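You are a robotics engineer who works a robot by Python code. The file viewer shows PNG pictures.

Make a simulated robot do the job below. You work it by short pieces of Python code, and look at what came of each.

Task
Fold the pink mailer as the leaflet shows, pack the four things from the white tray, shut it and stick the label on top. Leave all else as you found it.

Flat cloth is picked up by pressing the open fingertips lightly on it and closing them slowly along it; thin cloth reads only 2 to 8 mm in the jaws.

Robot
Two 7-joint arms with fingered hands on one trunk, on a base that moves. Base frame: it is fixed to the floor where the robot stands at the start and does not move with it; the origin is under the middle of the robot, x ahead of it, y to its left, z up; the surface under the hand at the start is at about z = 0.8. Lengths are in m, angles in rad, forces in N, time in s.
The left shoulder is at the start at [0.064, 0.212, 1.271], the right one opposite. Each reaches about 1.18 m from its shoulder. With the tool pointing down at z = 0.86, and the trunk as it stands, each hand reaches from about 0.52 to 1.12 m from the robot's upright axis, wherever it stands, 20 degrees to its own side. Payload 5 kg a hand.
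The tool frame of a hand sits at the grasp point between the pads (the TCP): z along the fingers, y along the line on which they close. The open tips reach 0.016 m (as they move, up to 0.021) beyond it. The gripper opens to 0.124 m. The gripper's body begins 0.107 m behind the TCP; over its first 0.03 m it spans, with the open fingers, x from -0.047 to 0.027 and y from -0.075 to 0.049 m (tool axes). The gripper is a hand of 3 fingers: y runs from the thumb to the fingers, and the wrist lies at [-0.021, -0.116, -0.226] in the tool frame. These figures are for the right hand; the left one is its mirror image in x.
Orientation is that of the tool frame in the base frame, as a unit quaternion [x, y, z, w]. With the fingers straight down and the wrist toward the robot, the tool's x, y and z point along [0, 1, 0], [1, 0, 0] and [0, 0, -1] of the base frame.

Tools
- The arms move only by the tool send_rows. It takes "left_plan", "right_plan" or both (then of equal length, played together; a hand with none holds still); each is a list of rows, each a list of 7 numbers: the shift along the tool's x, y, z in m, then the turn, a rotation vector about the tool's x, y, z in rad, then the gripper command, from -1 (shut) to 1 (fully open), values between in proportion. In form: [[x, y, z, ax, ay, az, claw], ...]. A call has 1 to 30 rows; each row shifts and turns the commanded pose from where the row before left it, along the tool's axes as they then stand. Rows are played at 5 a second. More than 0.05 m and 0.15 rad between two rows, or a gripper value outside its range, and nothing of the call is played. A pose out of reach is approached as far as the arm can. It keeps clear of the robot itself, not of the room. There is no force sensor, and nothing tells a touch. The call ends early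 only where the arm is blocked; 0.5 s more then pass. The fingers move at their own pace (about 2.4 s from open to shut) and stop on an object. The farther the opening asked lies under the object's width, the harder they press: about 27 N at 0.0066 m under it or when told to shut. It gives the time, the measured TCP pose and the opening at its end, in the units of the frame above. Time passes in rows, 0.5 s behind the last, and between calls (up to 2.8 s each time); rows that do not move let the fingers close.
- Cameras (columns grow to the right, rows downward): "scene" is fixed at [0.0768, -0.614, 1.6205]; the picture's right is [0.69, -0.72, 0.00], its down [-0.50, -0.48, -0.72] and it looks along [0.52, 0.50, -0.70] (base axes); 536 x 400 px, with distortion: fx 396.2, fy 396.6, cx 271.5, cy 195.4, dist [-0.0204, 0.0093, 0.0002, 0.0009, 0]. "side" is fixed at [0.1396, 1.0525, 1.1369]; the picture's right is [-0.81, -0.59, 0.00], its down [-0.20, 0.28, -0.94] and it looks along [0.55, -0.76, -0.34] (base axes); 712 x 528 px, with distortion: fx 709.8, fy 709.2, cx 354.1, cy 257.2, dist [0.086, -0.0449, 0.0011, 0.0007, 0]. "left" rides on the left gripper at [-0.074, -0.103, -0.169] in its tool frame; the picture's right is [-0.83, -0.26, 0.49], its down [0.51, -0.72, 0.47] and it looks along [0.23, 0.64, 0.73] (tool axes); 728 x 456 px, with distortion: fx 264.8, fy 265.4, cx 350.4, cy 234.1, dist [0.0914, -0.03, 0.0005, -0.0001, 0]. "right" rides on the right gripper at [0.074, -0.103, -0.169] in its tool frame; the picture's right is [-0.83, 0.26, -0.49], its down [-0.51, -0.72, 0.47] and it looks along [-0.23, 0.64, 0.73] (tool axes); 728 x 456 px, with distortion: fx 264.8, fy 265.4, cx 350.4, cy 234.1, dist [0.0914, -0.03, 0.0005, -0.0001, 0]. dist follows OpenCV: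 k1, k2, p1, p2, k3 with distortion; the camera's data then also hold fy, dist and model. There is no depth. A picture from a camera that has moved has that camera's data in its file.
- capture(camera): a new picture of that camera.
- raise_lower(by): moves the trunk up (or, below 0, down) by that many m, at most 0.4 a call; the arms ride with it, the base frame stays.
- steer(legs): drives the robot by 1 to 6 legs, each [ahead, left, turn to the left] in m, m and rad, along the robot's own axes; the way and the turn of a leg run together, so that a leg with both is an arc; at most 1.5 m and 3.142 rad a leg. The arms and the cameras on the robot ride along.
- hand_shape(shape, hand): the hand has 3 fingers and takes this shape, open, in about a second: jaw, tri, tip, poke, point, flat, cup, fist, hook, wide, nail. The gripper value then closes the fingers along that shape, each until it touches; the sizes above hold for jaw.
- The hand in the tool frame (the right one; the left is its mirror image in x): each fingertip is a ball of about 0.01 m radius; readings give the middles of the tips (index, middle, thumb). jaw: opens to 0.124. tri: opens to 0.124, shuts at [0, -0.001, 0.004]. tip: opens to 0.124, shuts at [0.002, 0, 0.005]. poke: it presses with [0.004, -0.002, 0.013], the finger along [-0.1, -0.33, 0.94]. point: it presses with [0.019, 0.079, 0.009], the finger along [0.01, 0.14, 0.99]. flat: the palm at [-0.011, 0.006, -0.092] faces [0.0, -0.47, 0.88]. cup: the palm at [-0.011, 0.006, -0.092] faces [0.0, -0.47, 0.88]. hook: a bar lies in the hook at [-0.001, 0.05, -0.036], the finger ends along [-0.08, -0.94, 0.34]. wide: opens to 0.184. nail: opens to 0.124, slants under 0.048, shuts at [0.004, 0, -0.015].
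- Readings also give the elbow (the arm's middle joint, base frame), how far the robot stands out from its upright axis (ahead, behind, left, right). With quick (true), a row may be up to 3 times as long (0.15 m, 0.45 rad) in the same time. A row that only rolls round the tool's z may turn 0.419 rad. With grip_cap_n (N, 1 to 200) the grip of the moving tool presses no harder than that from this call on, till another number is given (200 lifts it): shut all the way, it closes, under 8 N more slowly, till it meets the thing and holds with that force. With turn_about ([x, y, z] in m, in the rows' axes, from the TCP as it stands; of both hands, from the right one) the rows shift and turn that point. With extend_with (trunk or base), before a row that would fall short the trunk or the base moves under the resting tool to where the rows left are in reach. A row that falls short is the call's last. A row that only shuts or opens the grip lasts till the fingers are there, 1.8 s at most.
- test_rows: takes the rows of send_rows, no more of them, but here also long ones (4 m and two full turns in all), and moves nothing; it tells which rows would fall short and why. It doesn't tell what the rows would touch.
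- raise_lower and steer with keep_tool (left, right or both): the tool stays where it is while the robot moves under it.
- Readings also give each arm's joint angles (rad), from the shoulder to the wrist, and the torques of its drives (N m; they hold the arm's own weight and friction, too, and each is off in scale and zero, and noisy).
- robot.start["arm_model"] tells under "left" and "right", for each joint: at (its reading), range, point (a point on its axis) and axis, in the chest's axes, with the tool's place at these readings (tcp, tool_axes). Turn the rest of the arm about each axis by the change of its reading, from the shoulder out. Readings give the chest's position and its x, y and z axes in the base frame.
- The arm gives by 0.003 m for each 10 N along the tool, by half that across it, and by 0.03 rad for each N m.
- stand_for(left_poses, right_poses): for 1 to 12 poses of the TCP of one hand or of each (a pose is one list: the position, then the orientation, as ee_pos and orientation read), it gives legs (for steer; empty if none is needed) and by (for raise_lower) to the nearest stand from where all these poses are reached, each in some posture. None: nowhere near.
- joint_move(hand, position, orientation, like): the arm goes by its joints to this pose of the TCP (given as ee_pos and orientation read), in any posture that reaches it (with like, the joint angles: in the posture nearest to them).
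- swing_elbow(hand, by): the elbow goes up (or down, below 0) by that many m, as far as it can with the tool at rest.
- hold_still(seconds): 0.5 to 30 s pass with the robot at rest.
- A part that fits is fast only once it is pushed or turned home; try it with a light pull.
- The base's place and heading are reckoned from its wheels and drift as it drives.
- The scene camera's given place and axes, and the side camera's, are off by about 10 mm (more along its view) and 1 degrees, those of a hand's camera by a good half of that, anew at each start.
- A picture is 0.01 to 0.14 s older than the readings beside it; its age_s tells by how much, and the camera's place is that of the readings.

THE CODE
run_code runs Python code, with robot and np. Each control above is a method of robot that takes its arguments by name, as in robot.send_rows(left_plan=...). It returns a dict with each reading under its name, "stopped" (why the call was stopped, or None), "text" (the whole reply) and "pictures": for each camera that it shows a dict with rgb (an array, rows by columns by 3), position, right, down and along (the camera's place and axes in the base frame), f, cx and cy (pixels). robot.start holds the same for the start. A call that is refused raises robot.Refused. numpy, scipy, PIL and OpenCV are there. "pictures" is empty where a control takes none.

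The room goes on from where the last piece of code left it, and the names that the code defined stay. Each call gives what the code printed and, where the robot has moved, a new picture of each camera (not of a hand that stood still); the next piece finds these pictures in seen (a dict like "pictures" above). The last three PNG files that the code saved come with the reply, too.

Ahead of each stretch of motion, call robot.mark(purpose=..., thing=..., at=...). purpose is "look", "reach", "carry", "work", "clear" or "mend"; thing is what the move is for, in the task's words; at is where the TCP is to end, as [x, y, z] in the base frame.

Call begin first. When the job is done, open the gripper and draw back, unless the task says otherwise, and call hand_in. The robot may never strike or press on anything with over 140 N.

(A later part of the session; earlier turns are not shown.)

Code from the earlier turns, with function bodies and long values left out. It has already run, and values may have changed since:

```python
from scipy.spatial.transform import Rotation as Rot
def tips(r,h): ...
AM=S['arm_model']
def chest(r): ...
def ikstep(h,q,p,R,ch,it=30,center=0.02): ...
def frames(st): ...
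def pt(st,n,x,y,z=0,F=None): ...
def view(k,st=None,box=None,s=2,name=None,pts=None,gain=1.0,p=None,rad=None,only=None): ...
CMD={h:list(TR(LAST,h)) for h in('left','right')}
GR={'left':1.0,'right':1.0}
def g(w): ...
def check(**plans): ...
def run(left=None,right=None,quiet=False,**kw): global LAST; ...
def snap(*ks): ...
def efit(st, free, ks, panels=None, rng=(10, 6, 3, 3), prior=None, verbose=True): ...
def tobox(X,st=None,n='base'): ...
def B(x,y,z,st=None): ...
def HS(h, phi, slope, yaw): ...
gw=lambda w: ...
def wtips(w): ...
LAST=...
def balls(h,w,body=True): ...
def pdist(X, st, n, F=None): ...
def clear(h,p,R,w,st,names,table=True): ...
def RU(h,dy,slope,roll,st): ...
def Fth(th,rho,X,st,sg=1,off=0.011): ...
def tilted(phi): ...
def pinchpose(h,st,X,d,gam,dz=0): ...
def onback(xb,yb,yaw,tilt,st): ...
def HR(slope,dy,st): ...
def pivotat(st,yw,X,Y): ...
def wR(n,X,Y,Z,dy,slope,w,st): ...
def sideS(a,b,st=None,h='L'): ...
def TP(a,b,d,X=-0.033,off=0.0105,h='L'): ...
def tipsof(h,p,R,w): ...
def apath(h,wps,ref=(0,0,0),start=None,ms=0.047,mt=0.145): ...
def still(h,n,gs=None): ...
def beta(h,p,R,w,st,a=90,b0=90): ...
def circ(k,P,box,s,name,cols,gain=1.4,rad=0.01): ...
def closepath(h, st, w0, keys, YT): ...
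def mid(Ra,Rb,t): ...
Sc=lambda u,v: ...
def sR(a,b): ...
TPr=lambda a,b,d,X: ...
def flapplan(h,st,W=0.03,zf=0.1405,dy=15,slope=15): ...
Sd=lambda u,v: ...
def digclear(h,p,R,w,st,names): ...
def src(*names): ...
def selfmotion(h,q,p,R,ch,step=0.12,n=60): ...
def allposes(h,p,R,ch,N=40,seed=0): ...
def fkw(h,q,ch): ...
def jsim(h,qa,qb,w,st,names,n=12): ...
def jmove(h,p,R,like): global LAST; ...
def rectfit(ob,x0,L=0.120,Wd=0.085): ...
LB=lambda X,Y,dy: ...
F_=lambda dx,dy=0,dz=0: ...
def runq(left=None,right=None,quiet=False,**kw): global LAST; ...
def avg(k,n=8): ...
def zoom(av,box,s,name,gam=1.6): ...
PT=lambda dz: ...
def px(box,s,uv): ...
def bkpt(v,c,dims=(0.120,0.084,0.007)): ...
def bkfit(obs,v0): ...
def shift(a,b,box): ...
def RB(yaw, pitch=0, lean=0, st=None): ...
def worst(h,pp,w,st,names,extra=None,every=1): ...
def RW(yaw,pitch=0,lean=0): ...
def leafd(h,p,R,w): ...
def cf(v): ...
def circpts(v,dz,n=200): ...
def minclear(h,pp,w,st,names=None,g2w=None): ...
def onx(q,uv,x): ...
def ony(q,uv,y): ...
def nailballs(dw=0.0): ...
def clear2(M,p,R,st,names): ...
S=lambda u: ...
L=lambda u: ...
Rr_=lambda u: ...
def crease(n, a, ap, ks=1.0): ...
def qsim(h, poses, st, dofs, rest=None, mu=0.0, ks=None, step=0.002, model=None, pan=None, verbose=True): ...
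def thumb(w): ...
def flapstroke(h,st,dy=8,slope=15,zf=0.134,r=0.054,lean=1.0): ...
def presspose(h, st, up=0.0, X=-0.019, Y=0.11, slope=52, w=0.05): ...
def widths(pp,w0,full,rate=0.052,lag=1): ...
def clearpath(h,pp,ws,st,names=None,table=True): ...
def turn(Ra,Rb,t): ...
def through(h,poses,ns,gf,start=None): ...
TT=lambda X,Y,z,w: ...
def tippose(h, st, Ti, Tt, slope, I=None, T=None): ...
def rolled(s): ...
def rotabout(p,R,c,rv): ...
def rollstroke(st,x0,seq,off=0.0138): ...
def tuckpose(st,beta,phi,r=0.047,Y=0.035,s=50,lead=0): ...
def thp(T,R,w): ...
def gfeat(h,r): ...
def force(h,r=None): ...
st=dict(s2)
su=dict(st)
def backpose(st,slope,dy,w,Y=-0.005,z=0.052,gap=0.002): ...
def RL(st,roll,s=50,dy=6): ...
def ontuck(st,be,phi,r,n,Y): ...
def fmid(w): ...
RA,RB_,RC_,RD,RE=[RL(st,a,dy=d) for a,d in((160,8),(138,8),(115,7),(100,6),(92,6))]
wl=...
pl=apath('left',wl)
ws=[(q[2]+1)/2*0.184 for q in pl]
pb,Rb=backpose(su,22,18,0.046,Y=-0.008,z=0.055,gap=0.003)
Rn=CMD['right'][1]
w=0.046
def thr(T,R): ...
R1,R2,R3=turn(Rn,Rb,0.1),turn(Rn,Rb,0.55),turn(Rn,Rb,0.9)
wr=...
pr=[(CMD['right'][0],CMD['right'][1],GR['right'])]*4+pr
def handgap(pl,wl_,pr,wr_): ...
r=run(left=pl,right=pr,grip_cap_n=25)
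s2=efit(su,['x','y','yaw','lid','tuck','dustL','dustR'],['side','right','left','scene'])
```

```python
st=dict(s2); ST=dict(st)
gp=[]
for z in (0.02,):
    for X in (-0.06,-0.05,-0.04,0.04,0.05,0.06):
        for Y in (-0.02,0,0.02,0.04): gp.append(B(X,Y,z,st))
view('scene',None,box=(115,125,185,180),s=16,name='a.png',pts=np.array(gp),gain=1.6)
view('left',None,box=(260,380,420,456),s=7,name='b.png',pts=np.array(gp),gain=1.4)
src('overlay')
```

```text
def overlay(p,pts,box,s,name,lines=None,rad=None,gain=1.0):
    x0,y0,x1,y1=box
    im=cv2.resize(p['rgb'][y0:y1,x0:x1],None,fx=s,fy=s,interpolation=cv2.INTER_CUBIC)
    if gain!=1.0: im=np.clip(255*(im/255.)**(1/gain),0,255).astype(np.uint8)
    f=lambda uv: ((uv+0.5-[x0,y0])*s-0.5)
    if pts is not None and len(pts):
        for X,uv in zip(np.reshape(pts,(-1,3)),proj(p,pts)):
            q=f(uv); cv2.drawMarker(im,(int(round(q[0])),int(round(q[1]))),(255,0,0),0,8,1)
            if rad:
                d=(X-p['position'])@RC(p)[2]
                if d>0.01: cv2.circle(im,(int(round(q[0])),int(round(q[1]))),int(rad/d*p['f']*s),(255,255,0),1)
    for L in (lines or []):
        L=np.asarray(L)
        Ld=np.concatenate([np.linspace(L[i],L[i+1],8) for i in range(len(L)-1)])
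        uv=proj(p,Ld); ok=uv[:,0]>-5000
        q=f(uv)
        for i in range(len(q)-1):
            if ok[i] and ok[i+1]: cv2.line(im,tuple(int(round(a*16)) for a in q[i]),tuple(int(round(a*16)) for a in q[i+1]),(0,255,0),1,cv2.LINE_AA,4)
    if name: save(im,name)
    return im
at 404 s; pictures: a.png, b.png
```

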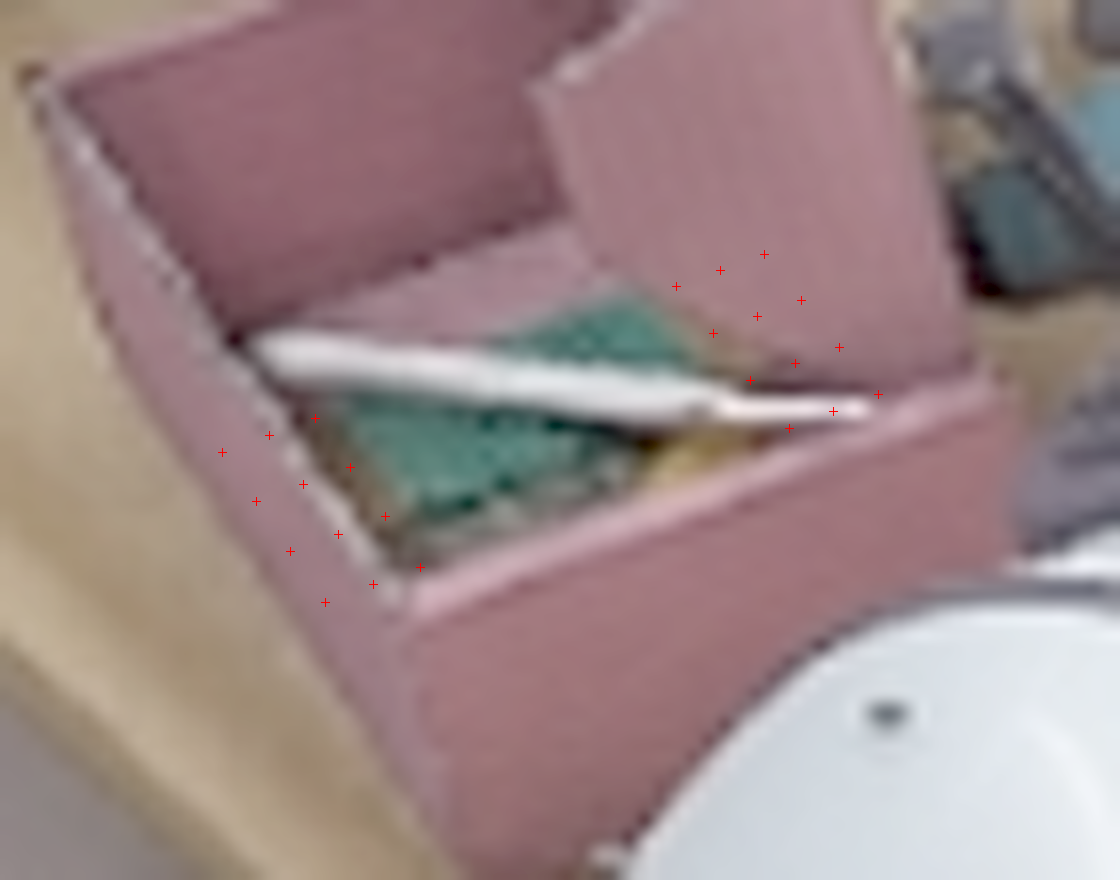

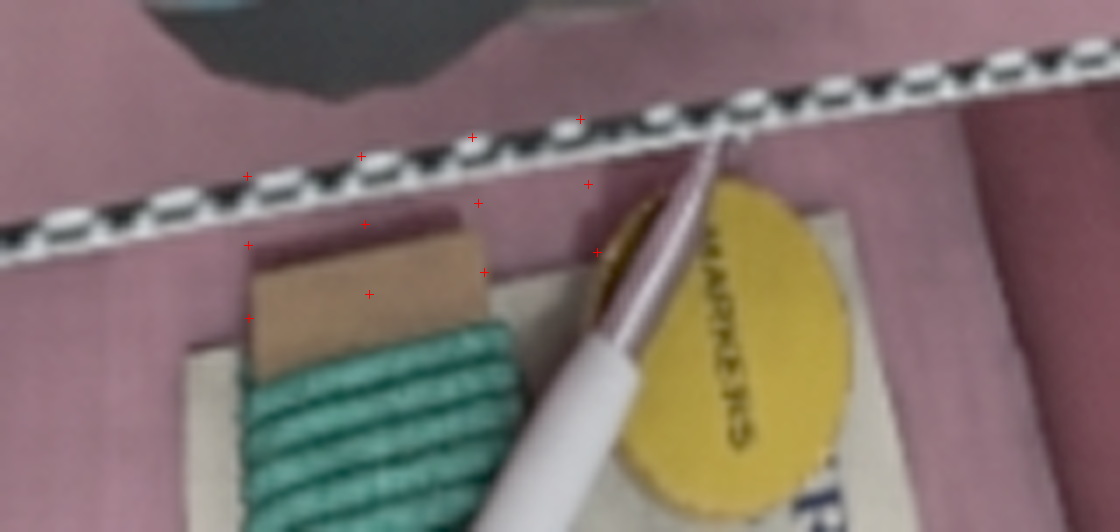

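```python
def solvew(q,T,R,gap):
    lo,hi=0.005,0.12
    for it in range(18):
        w=(lo+hi)/2; P_,Rr,N=balls('left',w); X=T-R@thumb(w)+P_@R.T; m=np.array([n[0] in 'im' for n in N])
        d,L,e=pdist(X[m],q,'lid'); d=-L[:,2]-0.0013-Rr[m]; d=np.where(L[:,0]<0.26,d,1)
        if d.min()>gap: hi=w
        else: lo=w
    return w
def closing(st,seq,Y=-0.003,off=0.0125,verbose=True):
    out=[]
    for be,phi,rr,roll,gap in seq:
        q=dict(st); q.update(lid=be,tuck=phi); R=RL(st,roll,dy=5); T=pt(q,'tuck',0.2545+rr,Y,-off)
        w=gap if gap>0.03 else solvew(q,T,R,gap); p=T-R@thumb(w); out.append((p,R,w))
        if verbose:
            Fg=p+(wtips(w)*[-1,1,1])@R.T; tip=tobox(pt(q,'tuck',0.3205,0,-0.0013),st)
            print(be,phi,'w %.3f'%w,'thumb',np.round(tobox(T,st),3),'fingers u,Y,n',np.round(tobox(Fg[:2],q,'lid')-[0.135,0,0],3).tolist(),'tuck tip',np.round(tip[[0,2]],4),{k:v for k,v in clear('left',p,R,w,q,['lid','tuck','front'],False).items()})
    return out
SEQ=[(3,46,0.055,92,0.058),(7,63,0.054,92,0.058),(12,82,0.051,93,0.058),(20,99,0.048,97,0.054),(30,109,0.045,103,0.004),(41,112,0.043,111,0.001),(51,113,0.041,119,0.001),(59,113,0.038,126,0.001),(65,110,0.033,130,0.001)]
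CS=closing(st,SEQ)
for mu in (0.35,0.9):
    print('mu',mu); o=qsim('left',[(CMD['left'][0],CMD['left'][1],0.058)]+CS,st,['lid','tuck'],rest={'tuck':41.3,'lid':1.9},mu=mu)
```

```text
3 46 w 0.058 thumb [ 0.014 -0.003  0.237] fingers u,Y,n [[0.169, -0.003, -0.047], [0.152, 0.015, -0.046]] tuck tip [-0.0012  0.2352] {'lid': (0.0448, 'm2'), 'tuck': (0.0015, 't2'), 'front': (0.1695, 't2')}
7 63 w 0.058 thumb [-0.007 -0.003  0.22 ] fingers u,Y,n [[0.152, -0.003, -0.035], [0.136, 0.015, -0.033]] tuck tip [-0.0215  0.2134] {'lid': (0.0252, 'm2'), 'tuck': (0.0015, 't2'), 'front': (0.146, 't2')}
12 82 w 0.058 thumb [-0.021 -0.003  0.197] fingers u,Y,n [[0.13, -0.003, -0.028], [0.114, 0.015, -0.026]] tuck tip [-0.0352  0.1841] {'lid': (0.0138, 'm2'), 'tuck': (0.0015, 't2'), 'front': (0.119, 't2')}
20 99 w 0.054 thumb [-0.033 -0.003  0.171] fingers u,Y,n [[0.111, -0.003, -0.023], [0.095, 0.015, -0.019]] tuck tip [-0.0426  0.1517] {'lid': (0.0075, 'm2'), 'tuck': (0.0015, 't2'), 'front': (0.0906, 't2')}
30 109 w 0.050 thumb [-0.042 -0.003  0.148] fingers u,Y,n [[0.1, -0.004, -0.021], [0.084, 0.014, -0.016]] tuck tip [-0.0466  0.1247] {'lid': (0.0043, 'm2'), 'tuck': (0.0015, 't2'), 'front': (0.0665, 't2')}
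41 112 w 0.046 thumb [-0.052 -0.003  0.128] fingers u,Y,n [[0.096, -0.004, -0.019], [0.081, 0.014, -0.013]] tuck tip [-0.0513  0.1019] {'lid': (0.0013, 'm2'), 'tuck': (0.0015, 't2'), 'front': (0.0445, 't2')}
51 113 w 0.046 thumb [-0.058 -0.003  0.109] fingers u,Y,n [[0.094, -0.004, -0.019], [0.079, 0.014, -0.013]] tuck tip [-0.0535  0.082 ] {'lid': (0.0013, 'm2'), 'tuck': (0.0015, 't2'), 'front': (0.0255, 't2')}
59 113 w 0.043 thumb [-0.062 -0.003  0.095] fingers u,Y,n [[0.095, -0.004, -0.02], [0.08, 0.014, -0.013]] tuck tip [-0.0536  0.0662] {'lid': (0.0013, 'm2'), 'tuck': (0.0015, 't2'), 'front': (0.0122, 't2')}
65 110 w 0.040 thumb [-0.065 -0.003  0.088] fingers u,Y,n [[0.098, -0.005, -0.02], [0.084, 0.014, -0.013]] tuck tip [-0.0557  0.0547] {'lid': (0.0013, 'm2'), 'tuck': (0.0015, 't2'), 'front': (0.0061, 't2')}
mu 0.35
0 {'lid': 2, 'tuck': 41} rest {'lid': 2, 'tuck': 41} []
1 {'lid': 4, 'tuck': 42} rest {'lid': 2, 'tuck': 41} []
2 {'lid': 13, 'tuck': 46} rest {'lid': 2, 'tuck': 41} [('tuck', 't2', 0.021, 14)]
3 {'lid': 25, 'tuck': 52} rest {'lid': 2, 'tuck': 41} [('tuck', 't2', 0.03, 5)]
4 {'lid': 42, 'tuck': 46} rest {'lid': 11, 'tuck': 41} [('tuck', 't2', 0.009, 109)]
5 {'lid': 56, 'tuck': 41} rest {'lid': 19, 'tuck': 41} [('lid', 't2', -0.006, 43), ('tuck', 't2', -0.002, 43)]
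6 {'lid': 67, 'tuck': 41} rest {'lid': 26, 'tuck': 41} [('lid', 't2', -0.003, 37), ('tuck', 't2', -0.004, 37)]
7 {'lid': 76, 'tuck': 41} rest {'lid': 32, 'tuck': 41} [('lid', 't2', -0.003, 39), ('tuck', 't2', -0.005, 39)]
8 {'lid': 83, 'tuck': 41} rest {'lid': 36, 'tuck': 41} [('lid', 't2', -0.003, 39), ('tuck', 't2', -0.005, 39)]
9 {'lid': 86, 'tuck': 41} rest {'lid': 38, 'tuck': 41} [('lid', 't2', -0.005, 43), ('tuck', 't2', -0.003, 43)]
mu 0.9
0 {'lid': 2, 'tuck': 41} rest {'lid': 2, 'tuck': 41} []
1 {'lid': 4, 'tuck': 42} rest {'lid': 2, 'tuck': 41} []
2 {'lid': 13, 'tuck': 46} rest {'lid': 2, 'tuck': 41} [('tuck', 't2', 0.021, 18)]
3 {'lid': 21, 'tuck': 64} rest {'lid': 2, 'tuck': 41} [('tuck', 't2', 0.031, 142)]
4 {'lid': 29, 'tuck': 90} rest {'lid': 2, 'tuck': 41} [('tuck', 't2', 0.03, 275)]
5 {'lid': 39, 'tuck': 107} rest {'lid': 9, 'tuck': 51} [('tuck', 't2', 0.026, 447)]
6 {'lid': 49, 'tuck': 112} rest {'lid': 15, 'tuck': 54} [('tuck', 't2', 0.025, 440)]
7 {'lid': 58, 'tuck': 114} rest {'lid': 21, 'tuck': 56} [('tuck', 't2', 0.025, 456)]
8 {'lid': 65, 'tuck': 113} rest {'lid': 25, 'tuck': 56} [('tuck', 't2', 0.026, 465)]
9 {'lid': 68, 'tuck': 108} rest {'lid': 27, 'tuck': 56} [('tuck', 't2', 0.027, 423)]
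at 404 s; pictures: none, as the robot has not moved
```

```python
def closing(st,seq,Y=-0.003,verbose=True):
    out=[]
    for be,phi,rr,roll,gap,off in seq:
        q=dict(st); q.update(lid=be,tuck=phi); R=RL(st,roll,dy=5); T=pt(q,'tuck',0.2545+rr,Y,-off)
        w=gap if gap>0.03 else solvew(q,T,R,gap); p=T-R@thumb(w); out.append((p,R,w))
        if verbose:
            Fg=p+(wtips(w)*[-1,1,1])@R.T; tip=tobox(pt(q,'tuck',0.3205,0,-0.0013),st)
            print(be,phi,'w %.3f'%w,'thumb',np.round(tobox(T,st),3),'fingers',np.round(tobox(Fg[:2],q,'lid')-[0.135,0,0],3).tolist(),'tip',np.round(tip[[0,2]],4),{k:v for k,v in clear('left',p,R,w,q,['lid','tuck','front'],False).items()},'Rhand',min(clear('right',*CMD['right'],0.046,q,['lid','tuck','dustR'],False).values()))
    return out
SEQ=[(6,43,0.056,80,0.07,0.0135),(17,49,0.055,72,0.078,0.0125),(26,60,0.054,72,0.080,0.0115),(31,75,0.052,78,0.078,0.0113),(34,91,0.050,87,0.007,0.0113),(38,104,0.047,97,0.003,0.0113),(44,112,0.044,108,0.001,0.0113),(52,114,0.042,118,0.001,0.0113),(59,113,0.039,125,0.001,0.0113),(65,110,0.034,130,0.001,0.0113)]
CS=closing(st,SEQ)
for mu in (0.5,0.9):
    print('mu',mu); o=qsim('left',[(CMD['left'][0],CMD['left'][1],0.058)]+CS,st,['lid','tuck'],rest={'tuck':41.3,'lid':1.9},mu=mu,step=0.001)
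pl=through('left',CS,[2]*len(CS),gw); check(left=pl)
```

```text
6 43 w 0.070 thumb [ 0.008 -0.003  0.238] fingers [[0.148, -0.002, -0.058], [0.132, 0.016, -0.054]] tip [-0.0075  0.2346] {'lid': (0.0433, 'm2'), 'tuck': (0.0025, 't2'), 'front': (0.1676, 't2')} Rhand (0.0079, 't1')
17 49 w 0.078 thumb [-0.026 -0.003  0.219] fingers [[0.111, -0.001, -0.048], [0.098, 0.017, -0.038]] tip [-0.04    0.2127] {'lid': (0.0265, 'm2'), 'tuck': (0.0015, 't2'), 'front': (0.1391, 't2')} Rhand (0.0079, 't1')
26 60 w 0.080 thumb [-0.05  -0.003  0.193] fingers [[0.089, -0.001, -0.032], [0.078, 0.017, -0.021]] tip [-0.0625  0.183 ] {'lid': (0.0088, 'm2'), 'tuck': (0.0005, 't2'), 'front': (0.109, 't2')} Rhand (0.0079, 't1')
31 75 w 0.078 thumb [-0.059 -0.003  0.169] fingers [[0.08, -0.001, -0.026], [0.068, 0.017, -0.014]] tip [-0.0688  0.1549] {'lid': (0.0025, 'm2'), 'tuck': (0.0003, 't2'), 'front': (0.0846, 't2')} Rhand (0.0079, 't1')
34 91 w 0.078 thumb [-0.058 -0.003  0.149] fingers [[0.074, -0.001, -0.029], [0.061, 0.017, -0.019]] tip [-0.0644  0.1318] {'lid': (0.0073, 'm2'), 'tuck': (0.0003, 't2'), 'front': (0.0655, 't2')} Rhand (0.0079, 't1')
38 104 w 0.063 thumb [-0.054 -0.003  0.134] fingers [[0.08, -0.003, -0.024], [0.066, 0.016, -0.015]] tip [-0.0574  0.1127] {'lid': (0.0033, 'm2'), 'tuck': (0.0003, 't2'), 'front': (0.0505, 't2')} Rhand (0.0079, 't1')
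44 112 w 0.052 thumb [-0.054 -0.003  0.12 ] fingers [[0.085, -0.004, -0.02], [0.071, 0.015, -0.013]] tip [-0.0527  0.0961] {'lid': (0.0013, 'm2'), 'tuck': (0.0003, 't2'), 'front': (0.0371, 't2')} Rhand (0.0079, 't1')
52 114 w 0.048 thumb [-0.057 -0.003  0.105] fingers [[0.089, -0.004, -0.02], [0.074, 0.014, -0.013]] tip [-0.0525  0.0798] {'lid': (0.0013, 'm2'), 'tuck': (0.0003, 't2'), 'front': (0.0221, 't2')} Rhand (0.0079, 't1')
59 113 w 0.045 thumb [-0.061 -0.003  0.094] fingers [[0.092, -0.004, -0.02], [0.077, 0.014, -0.013]] tip [-0.0536  0.0662] {'lid': (0.0013, 'm2'), 'tuck': (0.0003, 't2'), 'front': (0.0112, 't2')} Rhand (0.0079, 't1')
65 110 w 0.040 thumb [-0.064 -0.003  0.087] fingers [[0.097, -0.005, -0.02], [0.082, 0.014, -0.013]] tip [-0.0557  0.0547] {'lid': (0.0013, 'm2'), 'tuck': (0.0003, 't2'), 'front': (0.005, 't2')} Rhand (0.0079, 't1')
mu 0.5
0 {'lid': 2, 'tuck': 41} rest {'lid': 2, 'tuck': 41} []
1 {'lid': 5, 'tuck': 42} rest {'lid': 2, 'tuck': 41} []
2 {'lid': 17, 'tuck': 47} rest {'lid': 2, 'tuck': 41} [('tuck', 't2', 0.011, 151)]
3 {'lid': 29, 'tuck': 53} rest {'lid': 2, 'tuck': 41} [('tuck', 't2', 0.016, 62)]
4 {'lid': 38, 'tuck': 60} rest {'lid': 8, 'tuck': 41} [('tuck', 't2', 0.026, 77)]
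5 {'lid': 48, 'tuck': 69} rest {'lid': 14, 'tuck': 41} [('tuck', 't2', 0.023, 198)]
6 {'lid': 51, 'tuck': 101} rest {'lid': 16, 'tuck': 47} [('tuck', 't2', 0.018, 467)]
7 {'lid': 56, 'tuck': 119} rest {'lid': 19, 'tuck': 59} [('tuck', 't2', 0.018, 644)]
8 {'lid': 60, 'tuck': 118} rest {'lid': 22, 'tuck': 59} [('tuck', 't2', 0.024, 443)]
9 {'lid': 64, 'tuck': 115} rest {'lid': 25, 'tuck': 59} [('tuck', 't2', 0.027, 355)]
10 {'lid': 67, 'tuck': 110} rest {'lid': 26, 'tuck': 59} [('tuck', 't2', 0.03, 237)]
mu 0.9
0 {'lid': 2, 'tuck': 41} rest {'lid': 2, 'tuck': 41} []
1 {'lid': 5, 'tuck': 43} rest {'lid': 2, 'tuck': 41} []
2 {'lid': 17, 'tuck': 48} rest {'lid': 2, 'tuck': 41} [('tuck', 't2', 0.011, 25)]
3 {'lid': 29, 'tuck': 52} rest {'lid': 3, 'tuck': 41} [('tuck', 't2', 0.016, 47)]
4 {'lid': 39, 'tuck': 59} rest {'lid': 8, 'tuck': 41} [('tuck', 't2', 0.027, 131)]
5 {'lid': 41, 'tuck': 82} rest {'lid': 10, 'tuck': 41} [('tuck', 't2', 0.03, 197)]
6 {'lid': 44, 'tuck': 101} rest {'lid': 12, 'tuck': 48} [('tuck', 't2', 0.033, 230)]
7 {'lid': 49, 'tuck': 112} rest {'lid': 15, 'tuck': 55} [('tuck', 't2', 0.033, 294)]
8 {'lid': 56, 'tuck': 115} rest {'lid': 19, 'tuck': 56} [('tuck', 't2', 0.032, 368)]
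9 {'lid': 61, 'tuck': 113} rest {'lid': 22, 'tuck': 56} [('tuck', 't2', 0.031, 395)]
10 {'lid': 64, 'tuck': 109} rest {'lid': 24, 'tuck': 56} [('lid', 'm2', 0.038, 365), ('tuck', 't2', 0.03, 310)]
left rows 20 max step 0.021 turn 0.113 ik err 0.0000 margin 0.50 elbow [0.01 0.89 0.94] q [ 0.7   0.8  -0.68  1.99  0.18 -0.15  1.17]
every row is in reach
left fingertips at the last pose, as now bent (base frame): [[0.537, 0.398, 0.937], [0.549, 0.414, 0.923], [0.481, 0.411, 0.884]]
at 404 s; pictures: scene, side
```

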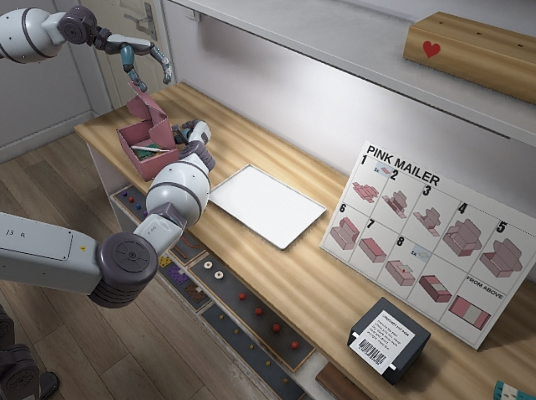

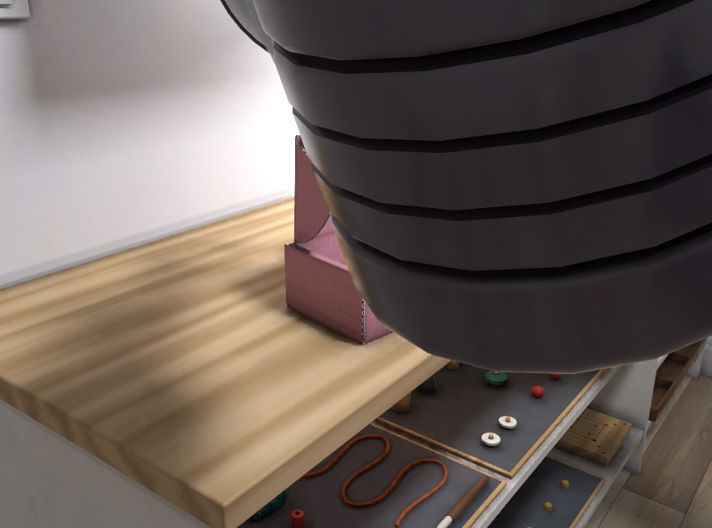

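```python
xb=frames(st)['base'][0][:,0]
robot.mark(purpose='work',thing='mailer: lid and tuck flap',at=list(map(float,CS[-1][0])))
pl=through('left',CS[:5],[3,2,2,2,2],gw)
pr=apath('right',[(3,CMD['right'][0]-xb*0.0025,CMD['right'][1],GR['right'])])
r=run(left=pl,right=pr)
print('L',force('left')[0],'R',force('right')[0])
snap()
q=dict(st); q.update(lid=36,tuck=86)
s2=efit(q,['x','y','yaw','lid','tuck','dustL','dustR'],['side','right','left','scene'])
print(np.round(tobox(tips(r,'left')[2],s2,'tuck'),4),np.round(tobox(tips(r,'left')[:2],s2,'lid'),4),np.round(tobox(tips(r,'right')[2],s2),4))
view('side',s2,box=(220,100,560,380),s=3,name='a.png'); view('right',s2,s=2,name='b.png'); view('left',s2,s=2,name='c.png')
```

```text
t 406.2 chest [-0.1342, 0.3469, 1.2785]
left wide pos [0.5422 0.4039 0.9517] ypr [ -1.3 -12.9   2.9] dev mm [-1.3 -0.6  0.5] deg [ 0.31  0.18 -0.2 ] w 0.0808
   tips [[-0.0095, 0.0475, 0.0051], [0.0156, 0.0485, 0.0043], [-0.0006, -0.0524, 0.0045]] world [[0.5881, 0.3877, 0.9511], [0.5907, 0.4074, 0.9358], [0.4897, 0.4069, 0.9515]]
   q [1.386, 0.885, -1.117, 1.911, 1.124, -0.794, 1.093] tau [32.43, 15.85, 16.68, 4.78, -0.07, 1.52, -0.16] elbow [0.1664, 0.9095, 1.0922]
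right jaw pos [0.6543 0.3763 0.857 ] ypr [169.3 154.3  69.2] dev mm [0.1 1.1 0. ] deg [-0.1  -0.06  0.02] w 0.0456
   tips [[0.0076, 0.0318, 0.0045], [-0.0163, 0.0328, 0.0051], [0.0004, -0.0337, 0.003]] world [[0.6852, 0.3866, 0.8624], [0.6871, 0.3783, 0.84], [0.6205, 0.3757, 0.8562]]
   q [1.232, 0.565, -1.077, 1.353, 1.962, -0.379, 0.251] tau [39.05, 3.19, 10.79, 10.44, 0.69, 1.34, -0.54] elbow [0.1996, -0.0948, 0.9911]
L [ 1.72  0.4  -2.76 -0.03 -0.02  0.  ] R [-0.58 -0.13  0.54 -0.06 -0.03 -0.05]
{'x': 0.5482, 'y': 0.4004, 'yaw': -12.0934, 'lid': 30.6665, 'tuck': 89.0157, 'dustL': 87.8624, 'dustR': -76.4475} n 512 med 0.92 {'si:base': 7, 'si:front': 6, 'si:back': 2, 'si:lid': 5, 'si:dustL': 6, 'si:sideL': 1, 'si:dustR': 1, 'ri:lid': 31, 'ri:tuck': 19, 'ri:dustL': 7, 'ri:sideR': 10, 'ri:spineR': 1, 'le:base': 36, 'le:front': 38, 'le:back': 16, 'le:lid': 26, 'le:tuck': 14, 'le:efL': 1, 'le:dustL': 7, 'le:sideL': 17, 'le:spineL': 4, 'le:efR': 1, 'le:dustR': 1, 'le:sideR': 11, 'le:spineR': 1, 'sc:base': 22, 'sc:front': 46, 'sc:back': 19, 'sc:lid': 36, 'sc:tuck': 16, 'sc:ebL': 3, 'sc:efL': 12, 'sc:dustL': 19, 'sc:sideL': 22, 'sc:spineL': 7, 'sc:innerL': 13, 'sc:ebR': 4, 'sc:efR': 4, 'sc:dustR': 1, 'sc:sideR': 9, 'sc:spineR': 1, 'sc:innerR': 9}
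[ 0.3127 -0.0059 -0.0075] [[ 0.2088 -0.0041 -0.0263]
 [ 0.1968  0.0157 -0.0167]] [ 0.0759 -0.0091  0.055 ]
at 406 s; pictures: scene, right, left, side, a.png, b.png, c.png
```

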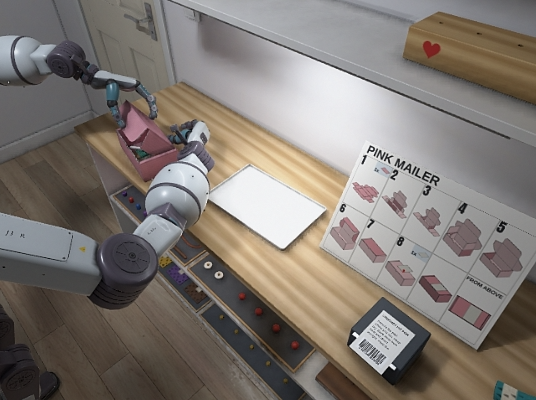

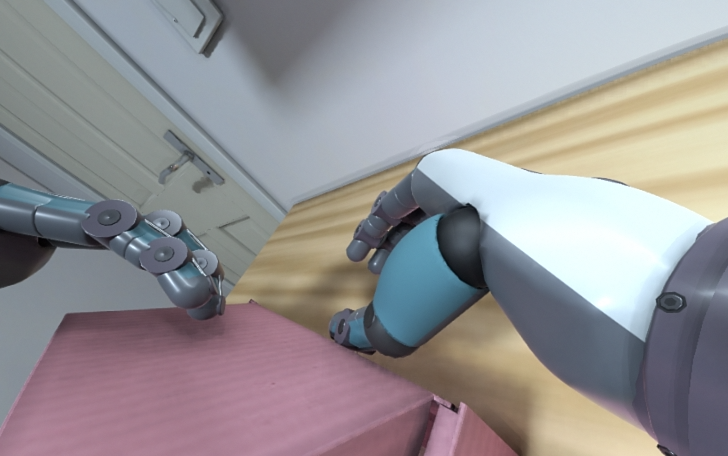

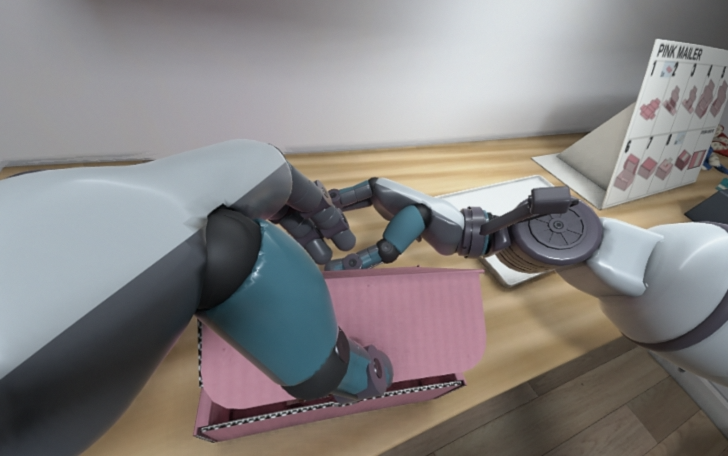

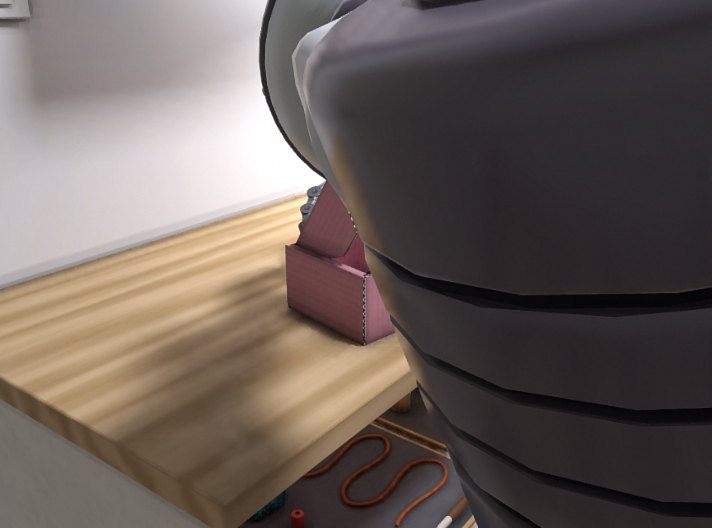

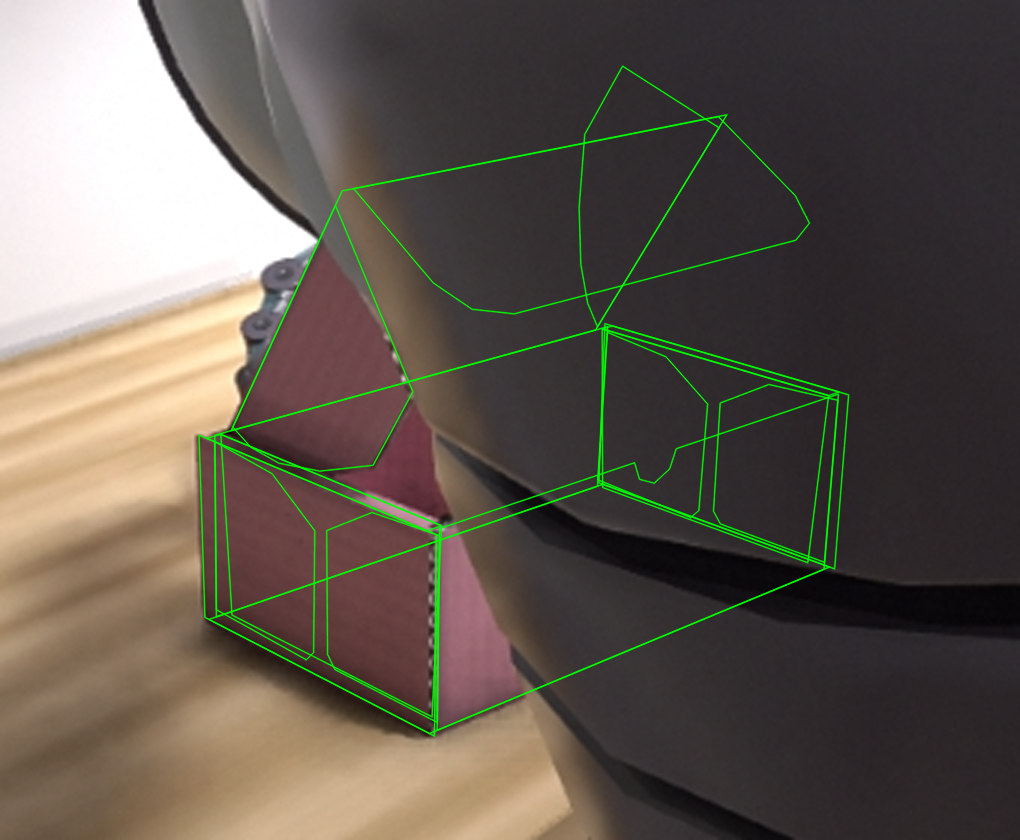

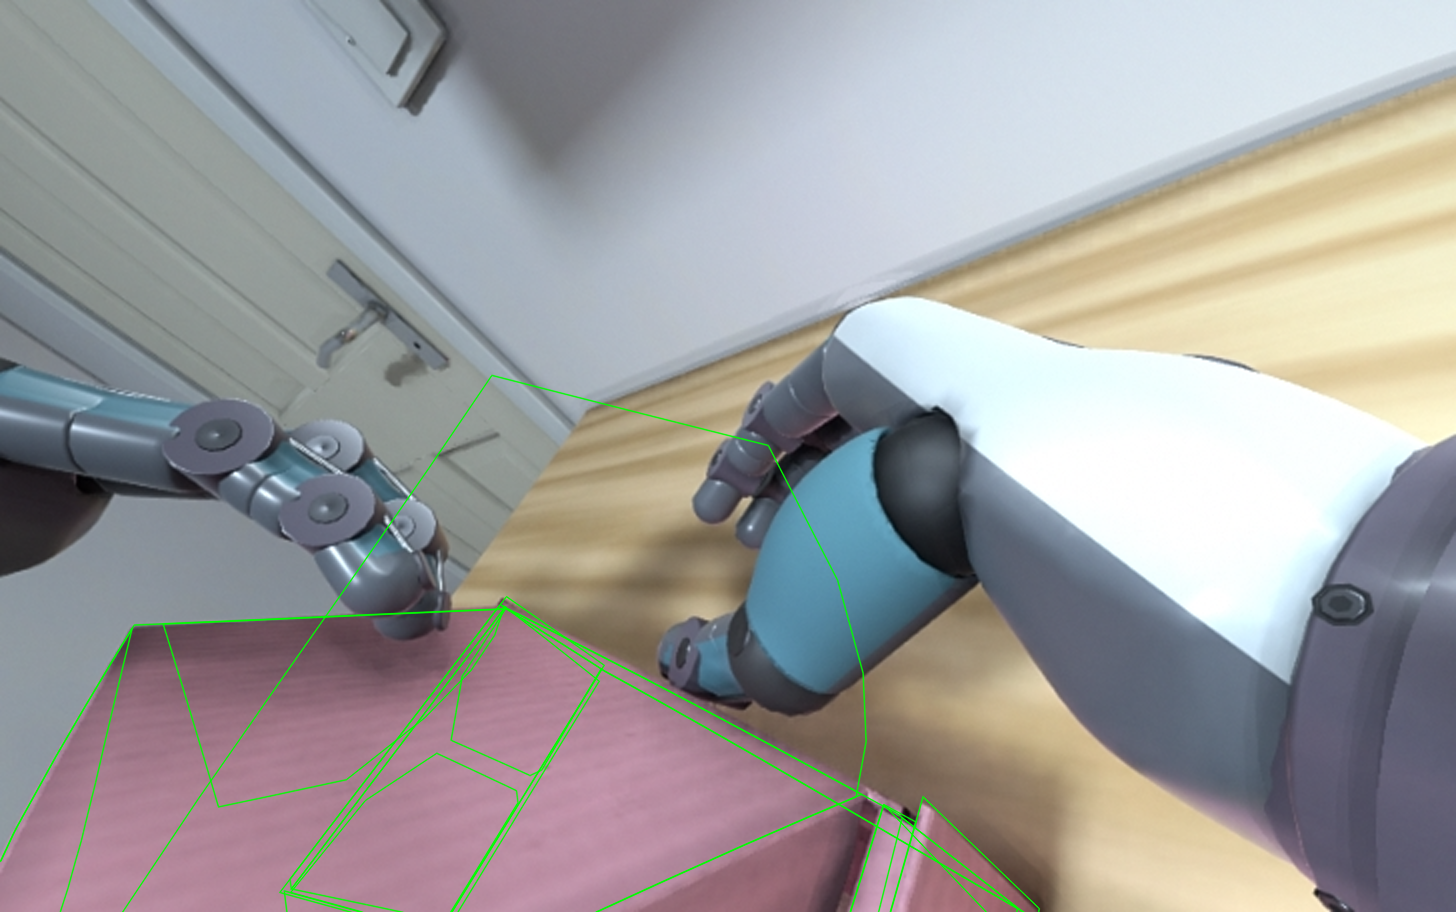

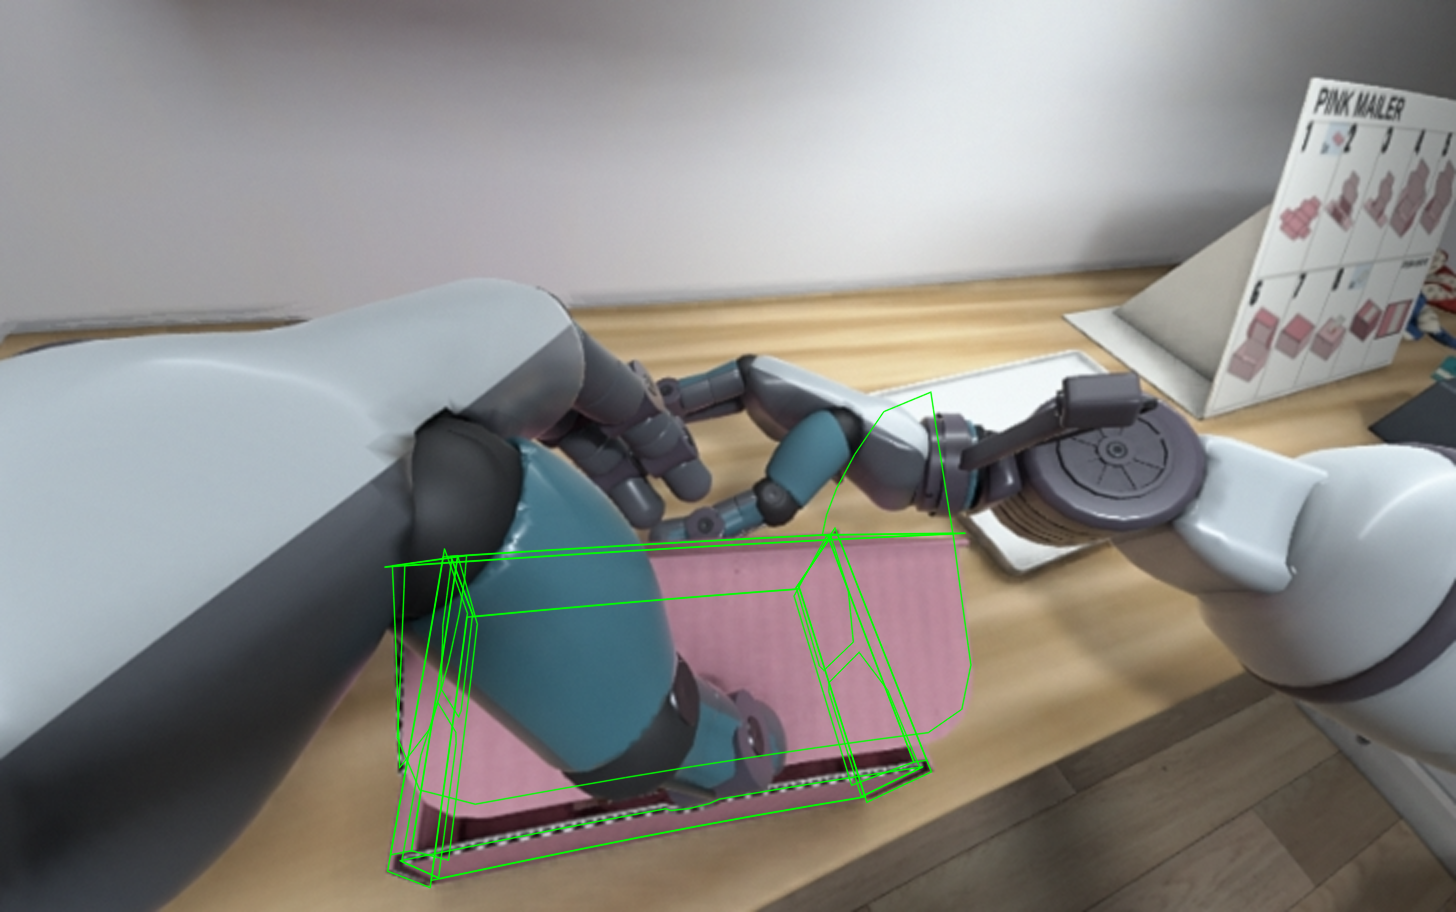

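```python
q=dict(s2); q.update(dustR=98,tuck=83)
s2=efit(q,['x','y','yaw','lid'],['side','right','left','scene'],rng=(4,3,3))
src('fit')
for ph in (80,83,86):
    q=dict(s2); q['tuck']=ph; print(ph,np.round(tobox(tips(LAST,'left')[2],q,'tuck'),4))
view('side',None,box=(275,205,385,305),s=10,name='a.png',gain=1.3)
view('left',s2,box=(180,250,500,456),s=4,name='b.png',only=['tuck','front','lid'])
view('scene',s2,box=(100,85,190,190),s=10,name='c.png',only=['tuck','front','lid','dustR'])
```

```text
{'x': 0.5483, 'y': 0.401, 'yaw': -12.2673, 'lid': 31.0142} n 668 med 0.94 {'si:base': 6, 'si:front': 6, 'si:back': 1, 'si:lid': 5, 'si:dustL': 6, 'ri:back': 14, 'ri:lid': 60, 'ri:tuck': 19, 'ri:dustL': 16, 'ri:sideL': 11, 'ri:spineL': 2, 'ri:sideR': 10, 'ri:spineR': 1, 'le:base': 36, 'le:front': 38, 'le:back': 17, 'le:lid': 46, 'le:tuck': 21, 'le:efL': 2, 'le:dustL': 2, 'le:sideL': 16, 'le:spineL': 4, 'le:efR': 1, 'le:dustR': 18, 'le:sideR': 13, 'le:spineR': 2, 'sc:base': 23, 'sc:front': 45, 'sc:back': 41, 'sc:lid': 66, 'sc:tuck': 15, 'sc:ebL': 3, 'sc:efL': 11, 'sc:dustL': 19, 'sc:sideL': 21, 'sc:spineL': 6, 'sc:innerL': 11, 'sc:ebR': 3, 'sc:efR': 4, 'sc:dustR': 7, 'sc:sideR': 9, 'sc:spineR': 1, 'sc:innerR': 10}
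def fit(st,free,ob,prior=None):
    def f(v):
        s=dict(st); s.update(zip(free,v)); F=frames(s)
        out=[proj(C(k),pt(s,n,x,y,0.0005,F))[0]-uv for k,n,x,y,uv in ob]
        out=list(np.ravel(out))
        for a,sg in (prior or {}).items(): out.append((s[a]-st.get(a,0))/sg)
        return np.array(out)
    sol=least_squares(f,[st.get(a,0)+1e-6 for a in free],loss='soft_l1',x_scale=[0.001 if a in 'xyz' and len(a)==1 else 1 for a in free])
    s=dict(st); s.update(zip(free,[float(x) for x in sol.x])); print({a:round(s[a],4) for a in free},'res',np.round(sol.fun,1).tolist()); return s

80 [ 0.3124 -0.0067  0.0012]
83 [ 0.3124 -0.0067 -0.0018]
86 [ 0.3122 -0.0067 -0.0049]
at 406 s; pictures: a.png, b.png, c.png
```

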